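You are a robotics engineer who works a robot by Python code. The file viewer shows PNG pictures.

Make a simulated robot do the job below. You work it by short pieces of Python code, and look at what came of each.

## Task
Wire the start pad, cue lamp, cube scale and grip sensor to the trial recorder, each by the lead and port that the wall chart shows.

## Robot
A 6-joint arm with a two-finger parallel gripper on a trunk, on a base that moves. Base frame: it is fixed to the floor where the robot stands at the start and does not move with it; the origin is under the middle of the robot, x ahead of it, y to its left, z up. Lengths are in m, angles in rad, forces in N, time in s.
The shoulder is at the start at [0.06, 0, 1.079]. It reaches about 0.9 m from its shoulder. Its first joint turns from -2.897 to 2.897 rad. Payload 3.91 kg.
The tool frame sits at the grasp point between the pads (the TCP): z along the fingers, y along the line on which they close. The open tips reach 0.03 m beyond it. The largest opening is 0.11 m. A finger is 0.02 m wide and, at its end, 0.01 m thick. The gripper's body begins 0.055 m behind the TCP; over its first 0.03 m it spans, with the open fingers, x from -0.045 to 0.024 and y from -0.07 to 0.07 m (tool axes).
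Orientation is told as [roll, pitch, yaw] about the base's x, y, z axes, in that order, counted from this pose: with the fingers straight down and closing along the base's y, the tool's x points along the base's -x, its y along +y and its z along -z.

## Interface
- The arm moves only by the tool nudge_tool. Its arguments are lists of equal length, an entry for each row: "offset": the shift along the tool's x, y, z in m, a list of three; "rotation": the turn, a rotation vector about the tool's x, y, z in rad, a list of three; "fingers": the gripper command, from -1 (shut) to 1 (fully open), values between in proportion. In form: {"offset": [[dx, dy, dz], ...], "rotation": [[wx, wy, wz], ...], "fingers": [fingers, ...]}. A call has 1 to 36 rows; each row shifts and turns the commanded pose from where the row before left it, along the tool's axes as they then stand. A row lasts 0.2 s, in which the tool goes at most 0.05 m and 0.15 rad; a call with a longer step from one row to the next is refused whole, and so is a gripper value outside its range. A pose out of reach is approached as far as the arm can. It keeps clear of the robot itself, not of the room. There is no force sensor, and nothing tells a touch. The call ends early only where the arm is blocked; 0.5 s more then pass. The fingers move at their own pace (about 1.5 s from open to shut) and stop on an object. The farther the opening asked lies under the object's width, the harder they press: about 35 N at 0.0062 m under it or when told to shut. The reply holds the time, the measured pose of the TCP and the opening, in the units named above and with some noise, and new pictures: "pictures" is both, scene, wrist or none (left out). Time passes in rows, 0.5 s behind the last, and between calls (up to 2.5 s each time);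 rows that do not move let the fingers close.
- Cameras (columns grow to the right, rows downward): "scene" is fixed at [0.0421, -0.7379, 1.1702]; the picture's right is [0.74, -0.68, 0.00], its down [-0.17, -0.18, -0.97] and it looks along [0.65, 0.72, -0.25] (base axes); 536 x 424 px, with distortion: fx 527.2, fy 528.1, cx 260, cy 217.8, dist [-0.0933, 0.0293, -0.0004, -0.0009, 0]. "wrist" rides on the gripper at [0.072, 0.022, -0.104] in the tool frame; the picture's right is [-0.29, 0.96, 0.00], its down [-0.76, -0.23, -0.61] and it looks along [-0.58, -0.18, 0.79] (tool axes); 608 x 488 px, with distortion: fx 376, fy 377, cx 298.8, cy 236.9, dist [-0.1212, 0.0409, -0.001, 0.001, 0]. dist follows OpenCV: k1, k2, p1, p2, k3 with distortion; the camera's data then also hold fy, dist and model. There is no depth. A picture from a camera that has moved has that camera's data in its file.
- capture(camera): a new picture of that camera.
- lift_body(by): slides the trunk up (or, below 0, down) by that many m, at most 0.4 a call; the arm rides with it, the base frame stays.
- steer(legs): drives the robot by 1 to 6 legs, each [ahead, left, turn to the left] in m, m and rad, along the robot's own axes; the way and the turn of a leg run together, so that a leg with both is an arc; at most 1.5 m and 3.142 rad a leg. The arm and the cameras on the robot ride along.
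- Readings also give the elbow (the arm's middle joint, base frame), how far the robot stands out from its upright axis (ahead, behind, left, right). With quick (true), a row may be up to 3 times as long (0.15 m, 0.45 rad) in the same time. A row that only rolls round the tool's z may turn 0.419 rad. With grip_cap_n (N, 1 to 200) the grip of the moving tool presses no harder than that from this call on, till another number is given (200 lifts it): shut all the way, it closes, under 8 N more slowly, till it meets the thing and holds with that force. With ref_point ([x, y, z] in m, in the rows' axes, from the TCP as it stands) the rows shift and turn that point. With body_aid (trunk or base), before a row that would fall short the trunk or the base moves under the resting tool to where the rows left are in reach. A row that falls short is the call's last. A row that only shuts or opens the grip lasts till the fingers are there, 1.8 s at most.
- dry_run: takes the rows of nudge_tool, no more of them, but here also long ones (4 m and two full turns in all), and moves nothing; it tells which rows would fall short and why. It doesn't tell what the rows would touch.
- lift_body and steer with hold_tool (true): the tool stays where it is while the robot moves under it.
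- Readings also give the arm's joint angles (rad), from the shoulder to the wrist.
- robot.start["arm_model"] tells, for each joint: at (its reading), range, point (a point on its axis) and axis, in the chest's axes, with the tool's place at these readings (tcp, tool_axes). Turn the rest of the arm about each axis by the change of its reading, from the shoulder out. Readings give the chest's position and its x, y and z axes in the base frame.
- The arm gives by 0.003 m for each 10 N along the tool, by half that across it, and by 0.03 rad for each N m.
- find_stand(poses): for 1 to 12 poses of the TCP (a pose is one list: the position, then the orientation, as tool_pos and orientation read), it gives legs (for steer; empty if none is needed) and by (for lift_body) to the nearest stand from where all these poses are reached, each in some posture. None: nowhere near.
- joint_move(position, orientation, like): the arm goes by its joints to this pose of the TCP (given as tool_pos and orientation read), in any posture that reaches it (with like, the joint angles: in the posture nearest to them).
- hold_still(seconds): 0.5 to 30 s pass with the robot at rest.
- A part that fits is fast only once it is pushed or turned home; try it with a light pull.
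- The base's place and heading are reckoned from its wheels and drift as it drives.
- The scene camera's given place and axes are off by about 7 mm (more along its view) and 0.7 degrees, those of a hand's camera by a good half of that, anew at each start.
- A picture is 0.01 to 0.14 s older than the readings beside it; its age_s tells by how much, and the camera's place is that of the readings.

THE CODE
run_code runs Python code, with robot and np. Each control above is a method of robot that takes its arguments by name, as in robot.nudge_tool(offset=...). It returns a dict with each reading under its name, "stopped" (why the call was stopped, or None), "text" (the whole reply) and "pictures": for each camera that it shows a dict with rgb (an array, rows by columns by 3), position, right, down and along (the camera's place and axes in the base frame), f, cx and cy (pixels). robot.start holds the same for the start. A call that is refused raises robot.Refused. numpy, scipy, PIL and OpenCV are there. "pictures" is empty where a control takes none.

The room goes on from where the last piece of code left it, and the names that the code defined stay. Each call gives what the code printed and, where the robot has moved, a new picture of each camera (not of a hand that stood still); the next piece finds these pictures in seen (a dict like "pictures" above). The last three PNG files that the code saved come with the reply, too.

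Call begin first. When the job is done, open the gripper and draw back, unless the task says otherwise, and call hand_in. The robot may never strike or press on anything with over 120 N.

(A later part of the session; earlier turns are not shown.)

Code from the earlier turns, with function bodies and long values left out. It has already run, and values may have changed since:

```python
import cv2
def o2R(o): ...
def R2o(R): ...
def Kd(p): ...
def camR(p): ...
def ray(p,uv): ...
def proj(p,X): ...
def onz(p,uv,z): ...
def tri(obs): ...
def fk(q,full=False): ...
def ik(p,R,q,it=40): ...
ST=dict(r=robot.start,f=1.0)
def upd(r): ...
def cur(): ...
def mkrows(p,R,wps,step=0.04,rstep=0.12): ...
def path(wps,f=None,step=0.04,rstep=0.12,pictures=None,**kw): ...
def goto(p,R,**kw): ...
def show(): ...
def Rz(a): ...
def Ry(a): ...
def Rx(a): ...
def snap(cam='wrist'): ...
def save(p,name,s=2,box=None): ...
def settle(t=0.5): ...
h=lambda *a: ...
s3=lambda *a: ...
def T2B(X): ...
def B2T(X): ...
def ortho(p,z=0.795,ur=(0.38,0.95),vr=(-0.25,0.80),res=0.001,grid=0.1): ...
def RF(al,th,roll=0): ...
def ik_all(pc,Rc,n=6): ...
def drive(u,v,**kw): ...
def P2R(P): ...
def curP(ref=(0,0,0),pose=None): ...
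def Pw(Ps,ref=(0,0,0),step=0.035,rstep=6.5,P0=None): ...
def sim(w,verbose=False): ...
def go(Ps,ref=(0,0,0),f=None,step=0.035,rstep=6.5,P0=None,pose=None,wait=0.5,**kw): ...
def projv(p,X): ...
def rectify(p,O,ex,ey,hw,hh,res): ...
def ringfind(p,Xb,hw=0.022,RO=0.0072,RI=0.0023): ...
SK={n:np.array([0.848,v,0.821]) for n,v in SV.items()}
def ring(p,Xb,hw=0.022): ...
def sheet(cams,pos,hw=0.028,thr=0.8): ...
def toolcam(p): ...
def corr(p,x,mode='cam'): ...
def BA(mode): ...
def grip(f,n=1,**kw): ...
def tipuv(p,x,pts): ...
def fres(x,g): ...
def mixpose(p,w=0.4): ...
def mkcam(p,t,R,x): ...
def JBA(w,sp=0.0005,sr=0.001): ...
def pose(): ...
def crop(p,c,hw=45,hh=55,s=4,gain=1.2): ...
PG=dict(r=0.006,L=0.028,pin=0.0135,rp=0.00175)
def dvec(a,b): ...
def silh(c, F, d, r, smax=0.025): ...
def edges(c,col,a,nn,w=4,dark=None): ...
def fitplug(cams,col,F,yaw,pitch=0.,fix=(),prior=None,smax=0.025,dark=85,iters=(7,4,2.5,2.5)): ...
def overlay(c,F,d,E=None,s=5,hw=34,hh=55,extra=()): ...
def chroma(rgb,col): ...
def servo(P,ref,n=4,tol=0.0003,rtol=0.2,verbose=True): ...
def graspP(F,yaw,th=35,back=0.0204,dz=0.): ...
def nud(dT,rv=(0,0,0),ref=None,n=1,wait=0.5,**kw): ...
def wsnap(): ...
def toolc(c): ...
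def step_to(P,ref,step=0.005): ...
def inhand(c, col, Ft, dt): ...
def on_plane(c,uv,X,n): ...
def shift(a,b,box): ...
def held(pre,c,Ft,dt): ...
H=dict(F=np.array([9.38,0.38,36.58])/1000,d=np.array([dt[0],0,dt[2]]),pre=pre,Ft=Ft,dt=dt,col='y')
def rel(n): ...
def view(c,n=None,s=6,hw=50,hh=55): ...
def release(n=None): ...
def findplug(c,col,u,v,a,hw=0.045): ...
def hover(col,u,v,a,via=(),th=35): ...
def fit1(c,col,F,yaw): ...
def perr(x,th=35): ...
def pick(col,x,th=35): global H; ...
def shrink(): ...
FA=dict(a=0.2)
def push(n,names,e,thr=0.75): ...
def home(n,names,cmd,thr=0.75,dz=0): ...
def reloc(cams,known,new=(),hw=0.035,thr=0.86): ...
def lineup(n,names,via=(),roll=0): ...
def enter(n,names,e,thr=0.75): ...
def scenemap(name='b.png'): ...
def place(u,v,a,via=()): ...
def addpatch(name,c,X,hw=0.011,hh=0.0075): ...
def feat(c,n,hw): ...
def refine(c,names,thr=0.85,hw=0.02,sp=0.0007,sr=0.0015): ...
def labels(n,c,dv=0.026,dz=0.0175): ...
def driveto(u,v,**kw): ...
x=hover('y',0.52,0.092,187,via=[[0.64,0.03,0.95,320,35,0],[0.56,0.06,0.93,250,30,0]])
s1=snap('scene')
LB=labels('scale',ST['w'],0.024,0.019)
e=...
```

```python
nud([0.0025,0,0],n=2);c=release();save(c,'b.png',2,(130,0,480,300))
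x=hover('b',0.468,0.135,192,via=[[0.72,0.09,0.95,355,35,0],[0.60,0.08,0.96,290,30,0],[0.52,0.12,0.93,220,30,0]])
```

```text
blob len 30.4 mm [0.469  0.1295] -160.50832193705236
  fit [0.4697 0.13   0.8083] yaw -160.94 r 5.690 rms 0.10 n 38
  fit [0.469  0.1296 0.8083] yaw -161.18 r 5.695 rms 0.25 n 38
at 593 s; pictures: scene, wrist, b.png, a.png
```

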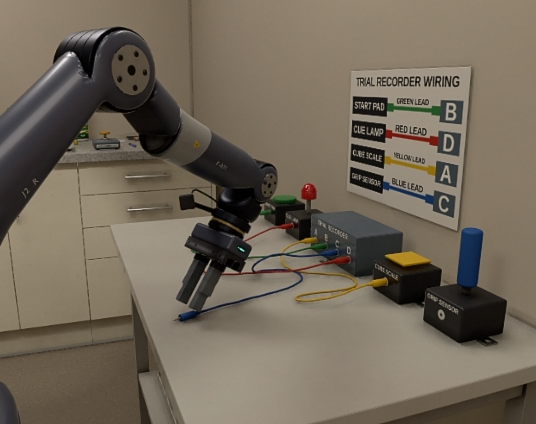

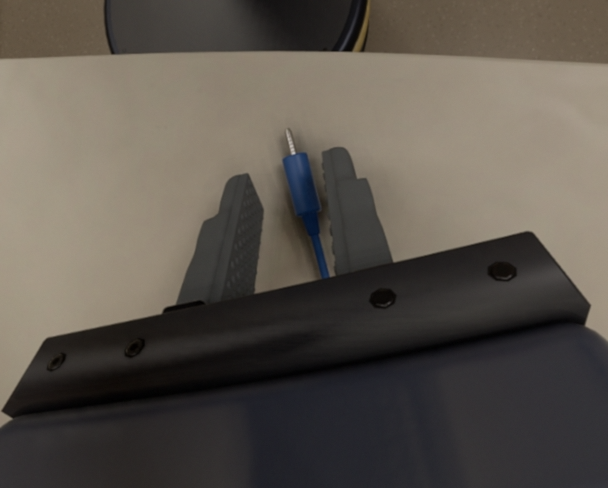

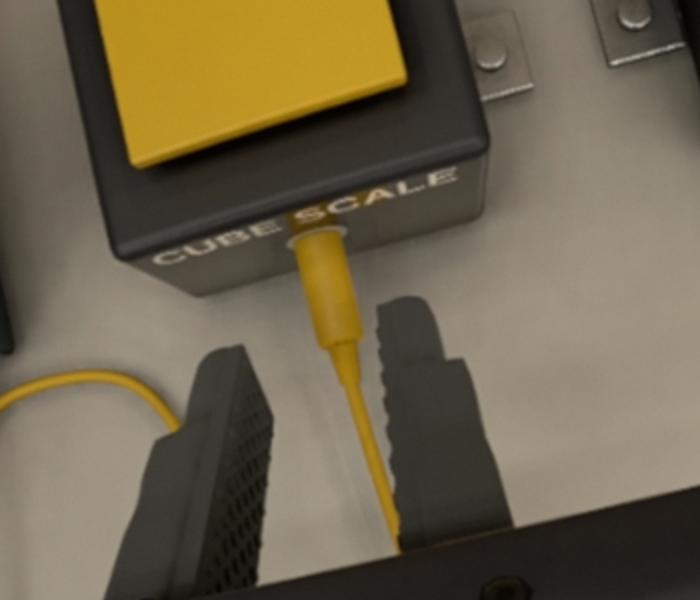

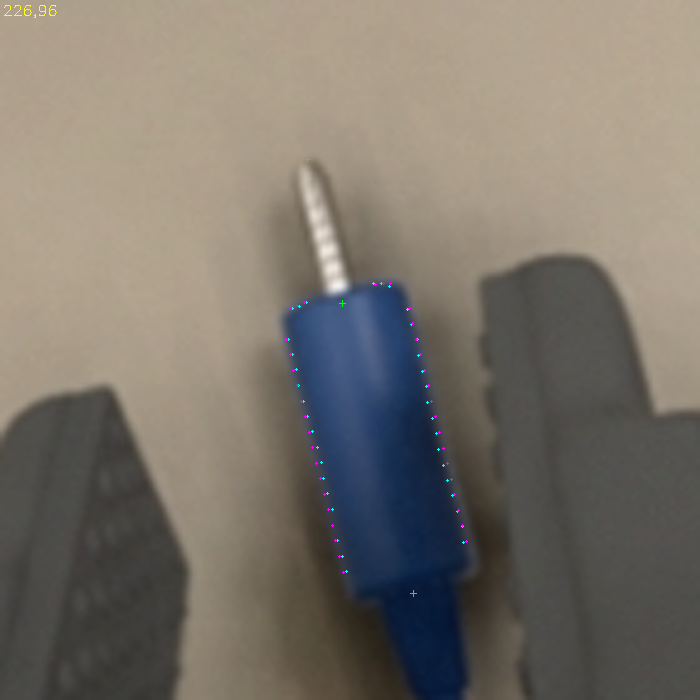

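```python
pick('b',x);shrink()
go([[0.49,0.08,0.89,220,35,0],[0.56,0.0,0.91,265,35,0],[0.67,-0.04,0.89,315,35,0],[0.76,-0.05,0.86,350,35,0]],H['tip'],step=0.015,rstep=5);s1=snap('scene')
save(s1['rgb'][200:380,170:450],'b.png',4)
```

```text
fit [0.4688 0.1297 0.8083] yaw -160.51 r 6.212 rms 0.63 n 37
  to go [ 1.32  0.96 -2.97  0.62  0.34 -0.16]
  fit [0.4687 0.1297 0.8083] yaw -160.19 r 6.018 rms 0.68 n 38
  to go [-1.37 -0.03  0.11  0.57 -0.19  0.19]
  in tool [10.7724  0.2369 38.2102] [ 0.8172 -0.0099  0.5762]
  opening 0.011
shift front [-0.28  0.53] 0.99 tip [-0.19  0.74] 0.98
  held [10.6201  0.0646 38.1028]
shift front [-0.03  0.08] 0.9 tip [-0.04  0.26] 0.92
  lifted [10.5954  0.0426 38.0854] 0.011
  h 5.2604470891371635 -> 5.380223544568581
at 606 s; pictures: scene, wrist, a.png, b.png
```

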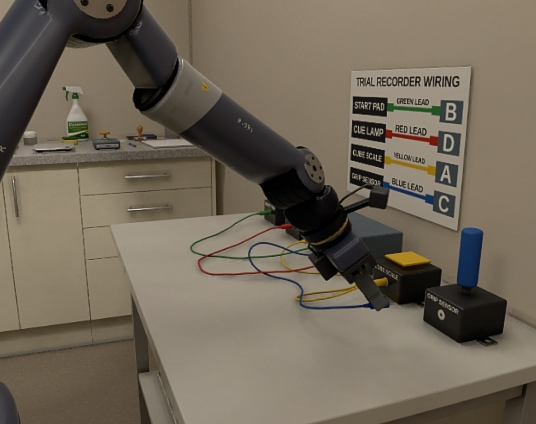

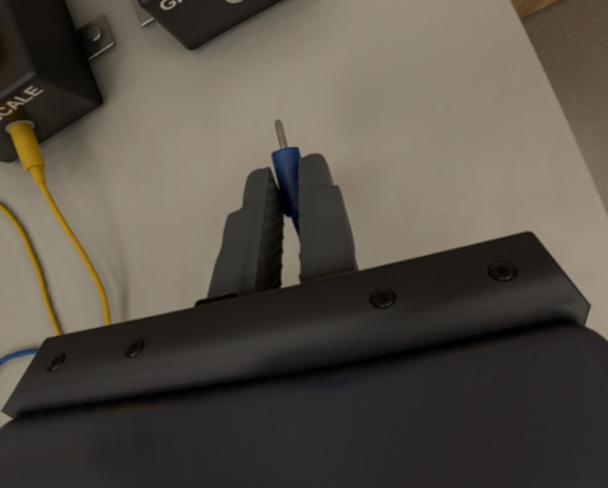

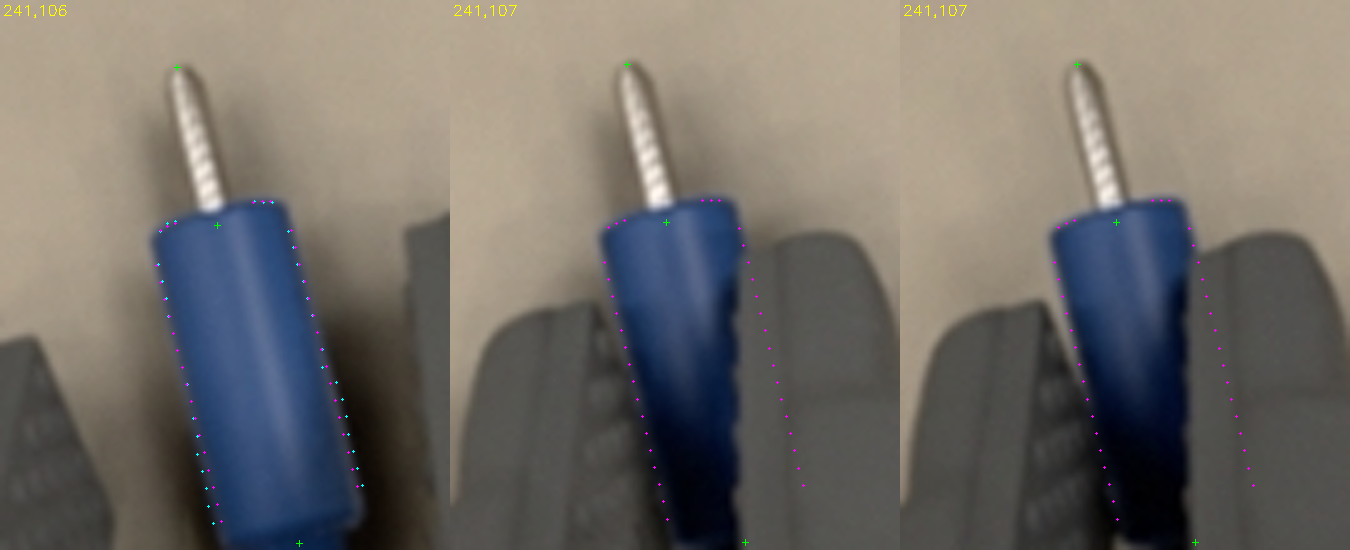

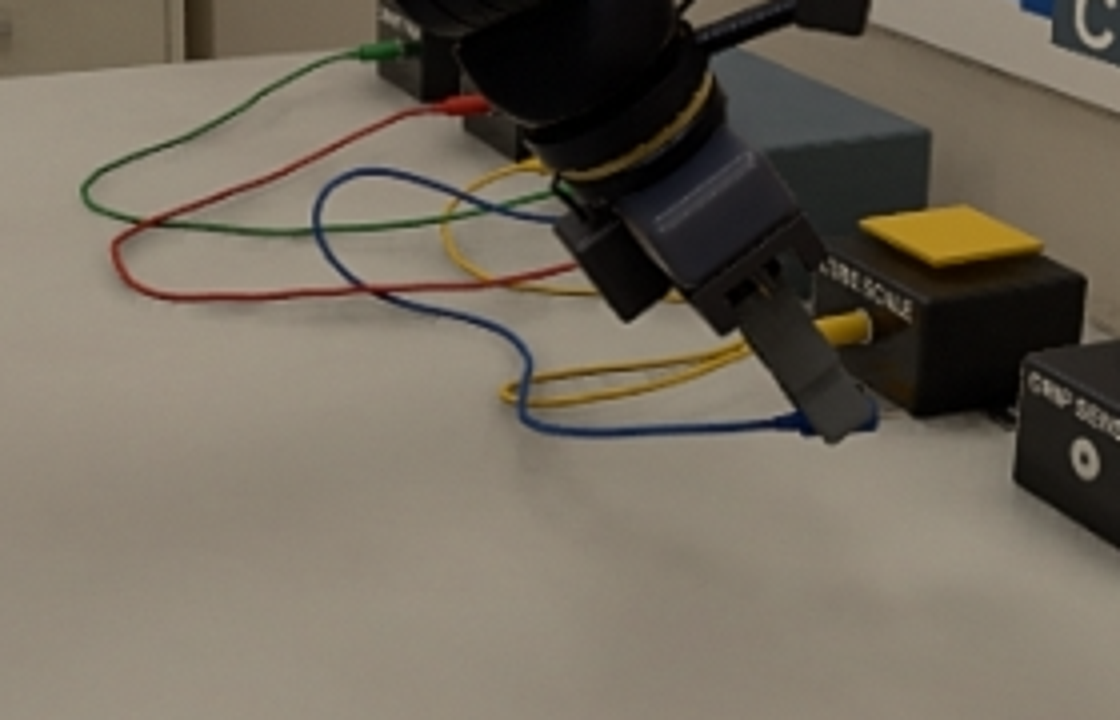

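```python
OFF=np.array([-0.1,0.9])
e=lineup('grip',['grip']);LB=labels('grip',ST['w'],0.024,0.019)
s1=snap('scene');save(s1['rgb'][190:360,330:520],'b.png',4);show()
```

```text
feats grip:0.97 corr [ 0.5 -0.4  0.1] cost 0.9  tip rel. to grip [-23.6   -0.24  -1.68 360.53  34.69   0.15]
shift front [0.14 0.74] 0.59 tip [-4.68 -1.85] 0.5
  slip [-0.2623 -0.0182 -0.185 ]
  feats grip:0.95 corr [1.2 0.  0.4] cost 3.3  tip rel. to grip [ -9.57  -0.25   0.78 360.47  34.96  -0.07]
  feats grip:0.93 corr [1.  0.6 0.4] cost 3.2  tip rel. to grip [ -5.43  -0.13   1.01 360.47  35.02  -0.11]
  feats grip:0.91 corr [ 1.5 -0.1  0.5] cost 5.1  tip rel. to grip [ -2.45  -0.19   1.39 360.46  35.1   -0.16]
t 611.7 pos [0.7157, -0.3456, 0.855] ori [0.003, 0.613, 2.769] open 0.011 q [-0.175, 0.974, 0.0, 1.086, -0.199, 0.485, -2.834] base [-0.0016, -0.1621, -0.382] chest [-0.0022, -0.1601, 0.9792]
at 612 s; pictures: scene, wrist, a.png, b.png
```

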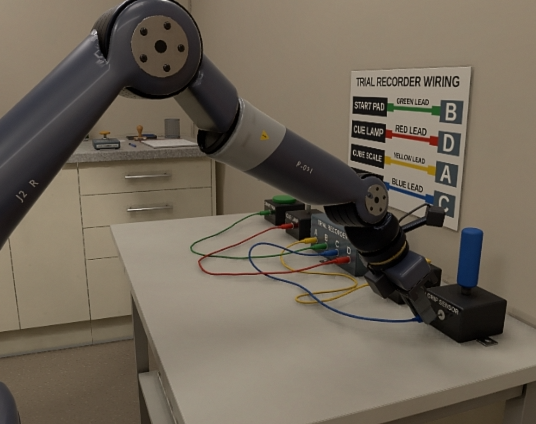

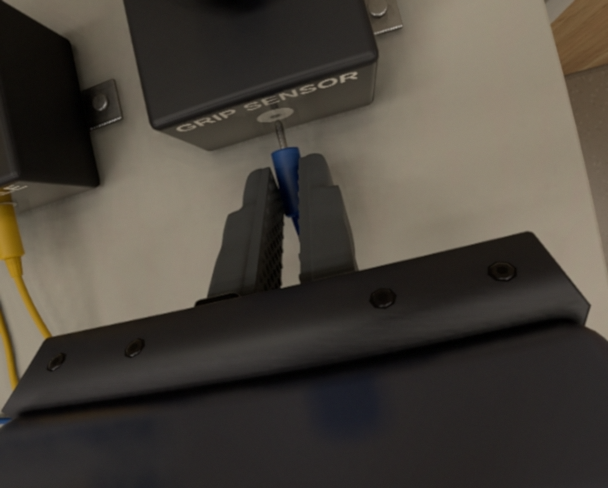

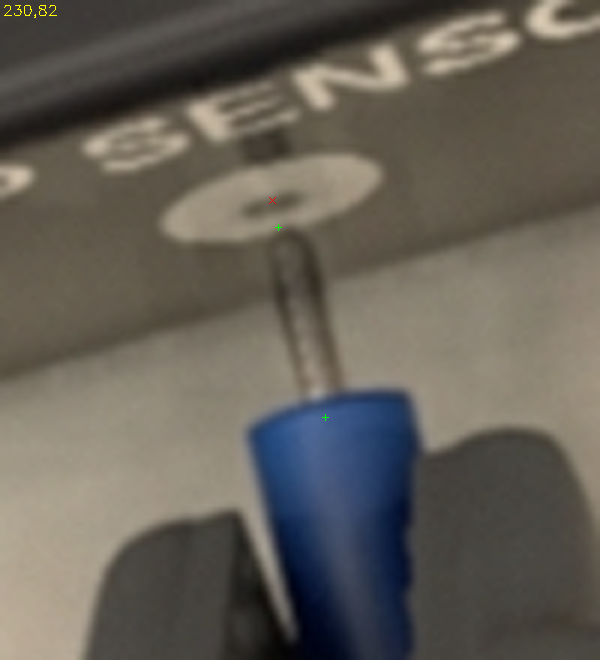

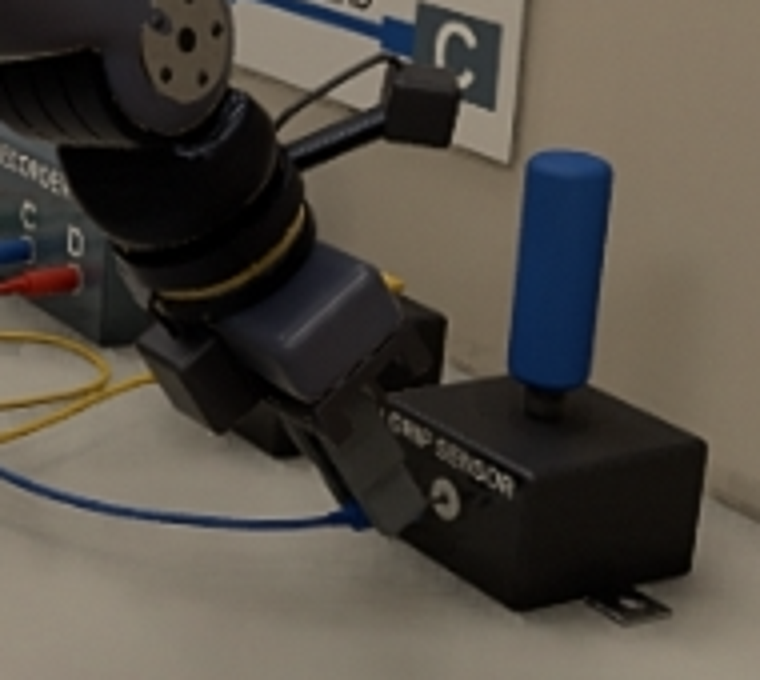

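```python
OFF=np.array([0.1,1.0])
e=enter('grip',LB,e)
if e[0]>2.8: e=home('grip',LB,5.5)
```

```text
feats gripL:0.97 gripR:0.98 corr [0.7 0.6 0.2] cost 1.8  tip rel. to grip [  2.97   0.24   1.14 360.62  34.92  -0.01]
  feats gripL:0.96 gripR:0.96 corr [ 0.7 -0.2 -0.2] cost 1.9  tip rel. to grip [  4.19   0.19   1.41 360.66  34.84   0.03]
  feats gripL:0.94 gripR:0.94 corr [ 1.4 -0.5 -0.1] cost 5.8cmd 10.0  tip rel. to grip [  7.46   0.24   1.26 360.64  34.76  -0.03]
  feats gripL:0.91 gripR:0.91 corr [1.7 1.  0.1] cost 9.0cmd 15.0  tip rel. to grip [ 11.88   0.19   1.22 360.64  34.56   0.01]
  feats gripL:0.89 gripR:0.91 corr [ 1.7  0.3 -0.4] cost 8.5cmd 18.5  tip rel. to grip [ 13.64   0.22   0.99 360.61  34.25   0.07]
  feats gripL:0.90 gripR:0.91 corr [ 1.3 -0.1  0.2] cost 5.1cmd 21.0  tip rel. to grip [ 13.84   0.14   0.56 360.44  33.98  -0.21]
  feats gripL:0.93 gripR:0.94 corr [ 0.5  0.1 -0. ] cost 1.3cmd 15.0  tip rel. to grip [ 13.78   0.1    0.81 360.69  34.75   0.04]
  feats gripL:0.94 gripR:0.94 corr [ 0.4 -0.7 -0.4] cost 3.0cmd 12.5  tip rel. to grip [ 13.73   0.06   0.72 360.72  35.2    0.03]
at 622 s; pictures: scene, wrist, b.png, a.png
```

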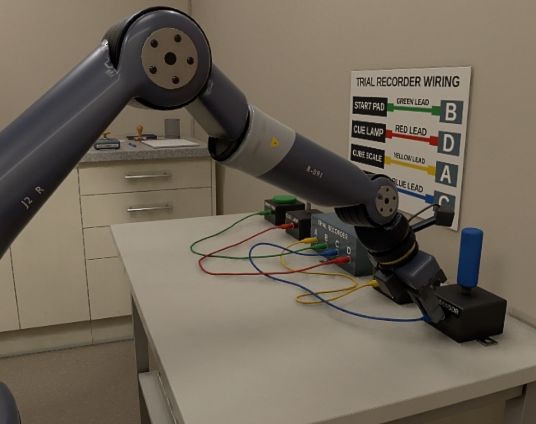

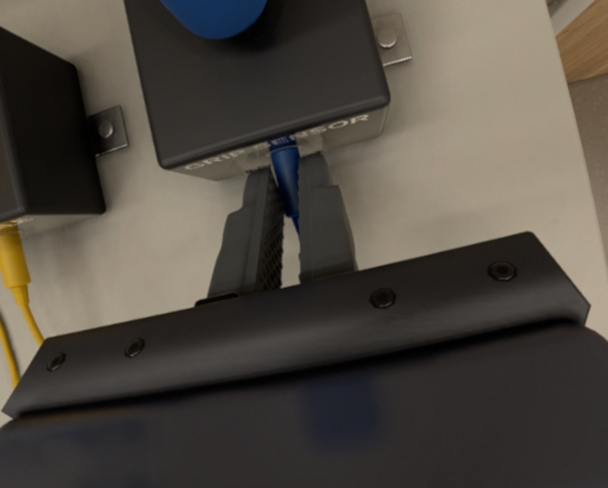

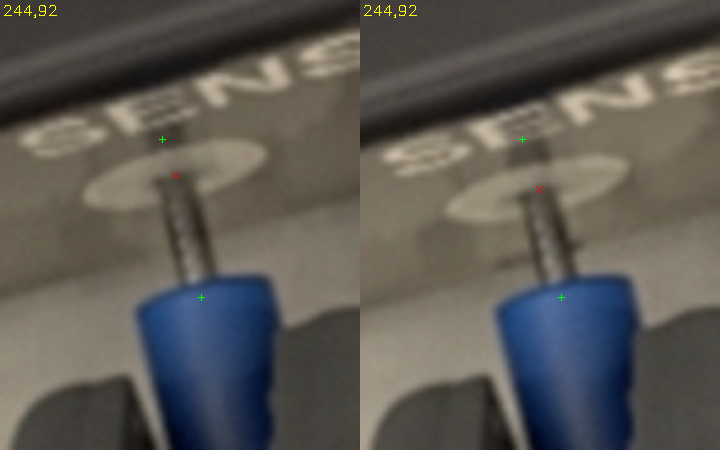

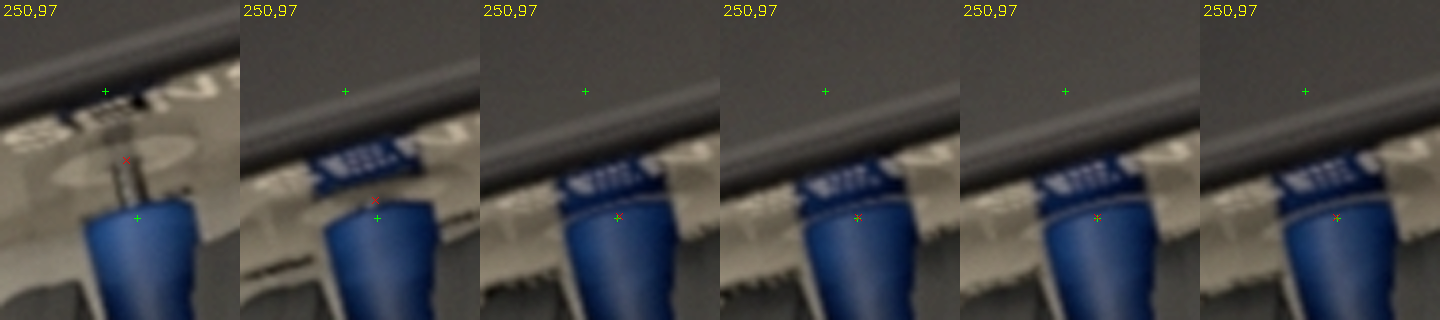

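```python
nud([0.0025,0,0],n=2);c=release()
def look(names,v):
    go([0.785,v,0.94,360,35,0],step=0.02);c=wsnap();out=[]
    for n in names:
        t,o=crop(c,projv(c,T2B(SK[n]-[0.008,0,0])),28,36,6,1.3);cv2.putText(t,n,(2,425),0,0.8,(255,255,255),2);out.append(t)
    return out
go([0.76,-0.04,0.94,360,35,0])
TL=look(['grip'],-0.03)+look(['scale'],0.11)
go([0.66,0.10,1.0,355,35,0]);driveto(0.06,0.14)
TL+=look(['D','C'],0.28)+look(['B','A'],0.37)
go([0.66,0.36,1.0,355,35,0]);driveto(0.06,0.42)
TL+=look(['lamp'],0.55)+look(['start'],0.68)
TL=TL[::-1]
save(np.vstack([np.hstack(TL[:4]),np.hstack(TL[4:])]),'a.png',1)
```

```text
base [0.0603 0.1434] -0.005881211271240305
base [0.0537 0.4261] 0.0031187887287597027
at 652 s; pictures: scene, wrist, a.png
```

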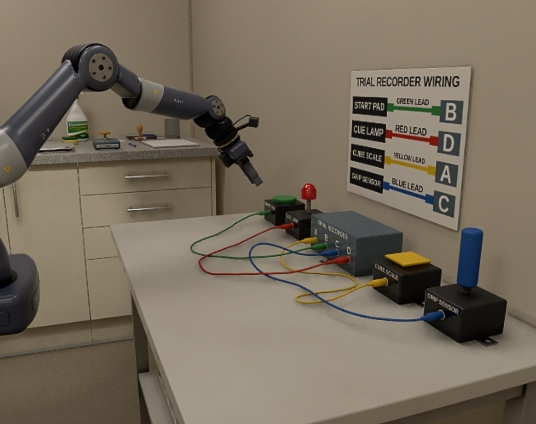

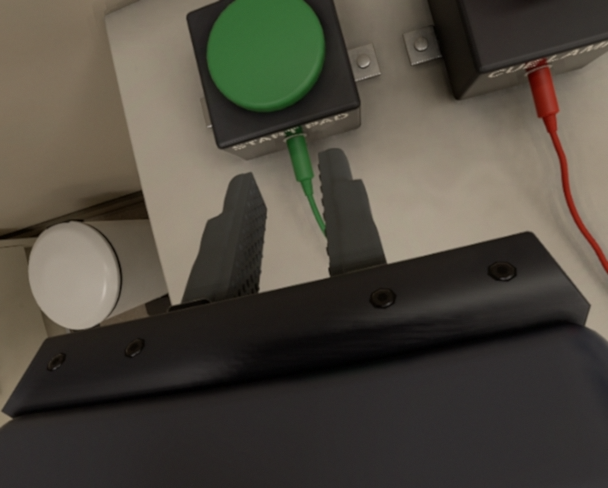

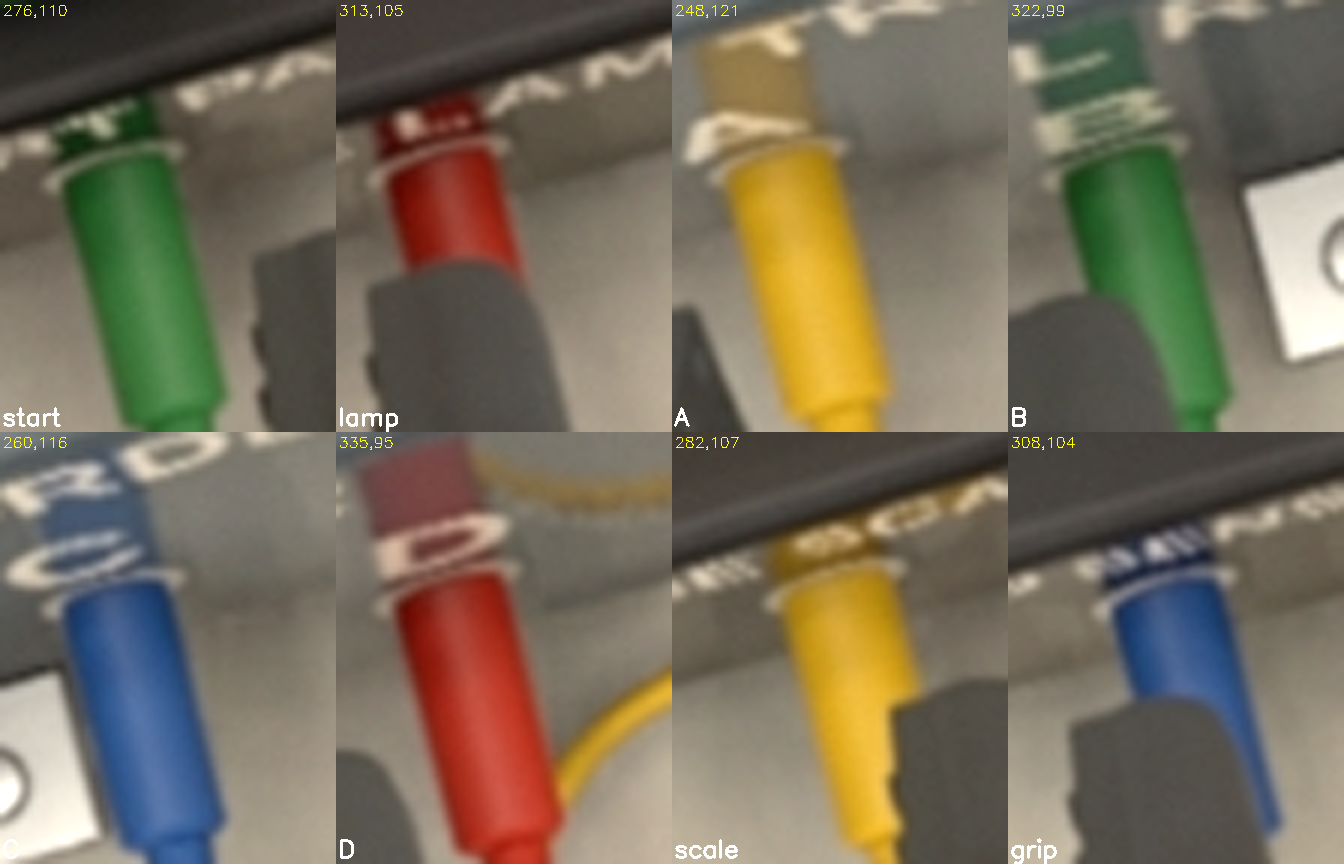

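```python
go([[0.66,0.62,1.03,340,30,0],[0.45,0.50,1.12,260,0,0]]);grip(1);settle(3);show()
s=snap('scene');save(s,'a.png',3.5,(170,55,536,360))
```

```text
t 661.2 pos [0.6011, 0.2951, 1.1183] ori [-0.003, 0.002, 1.012] open 0.1096 q [-0.211, 0.089, 0.0, 1.456, -0.002, 1.593, -1.183] base [0.206, 0.3727, -0.378] chest [0.2106, 0.375, 0.9794]
at 661 s; pictures: scene, wrist, a.png
```

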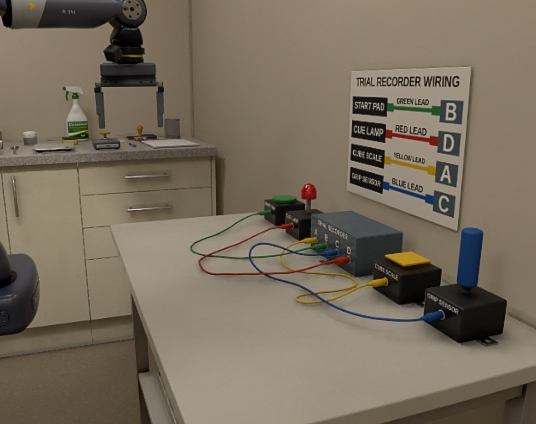

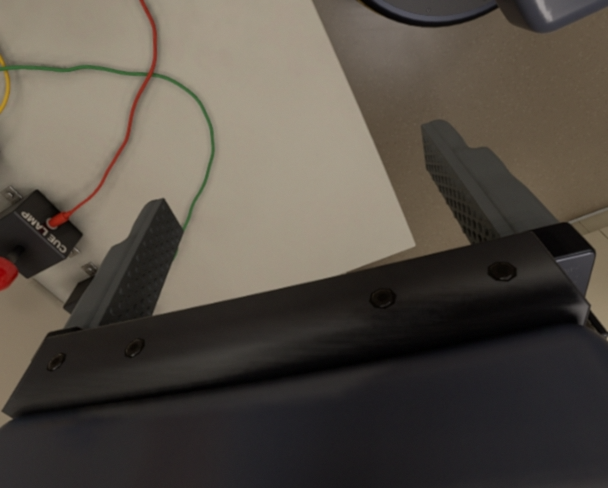

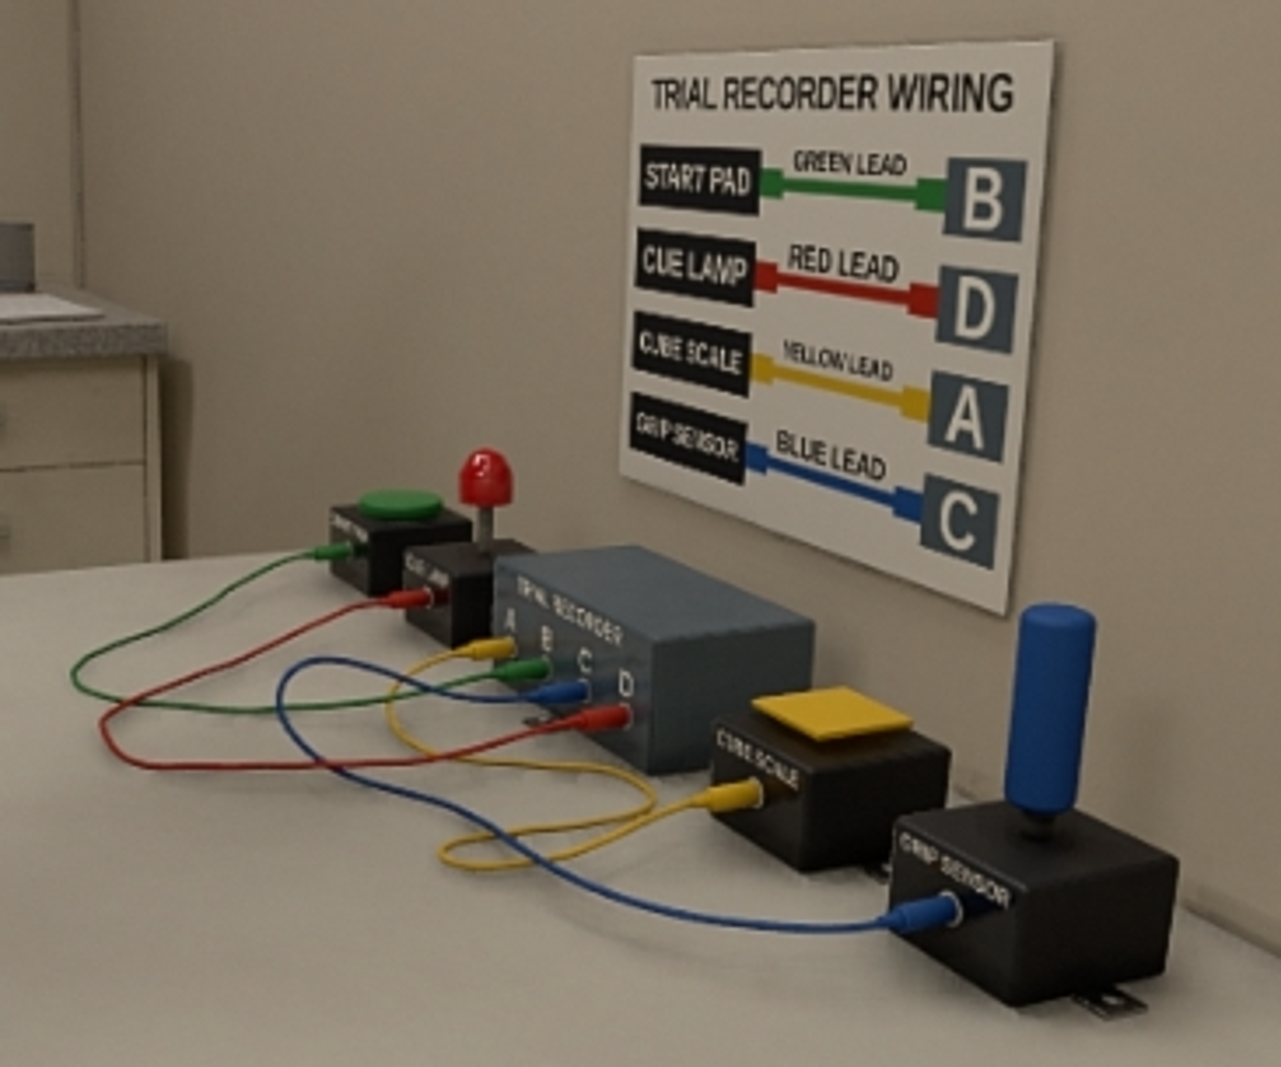

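Request:
hand_in()

```text
Handed in.
```

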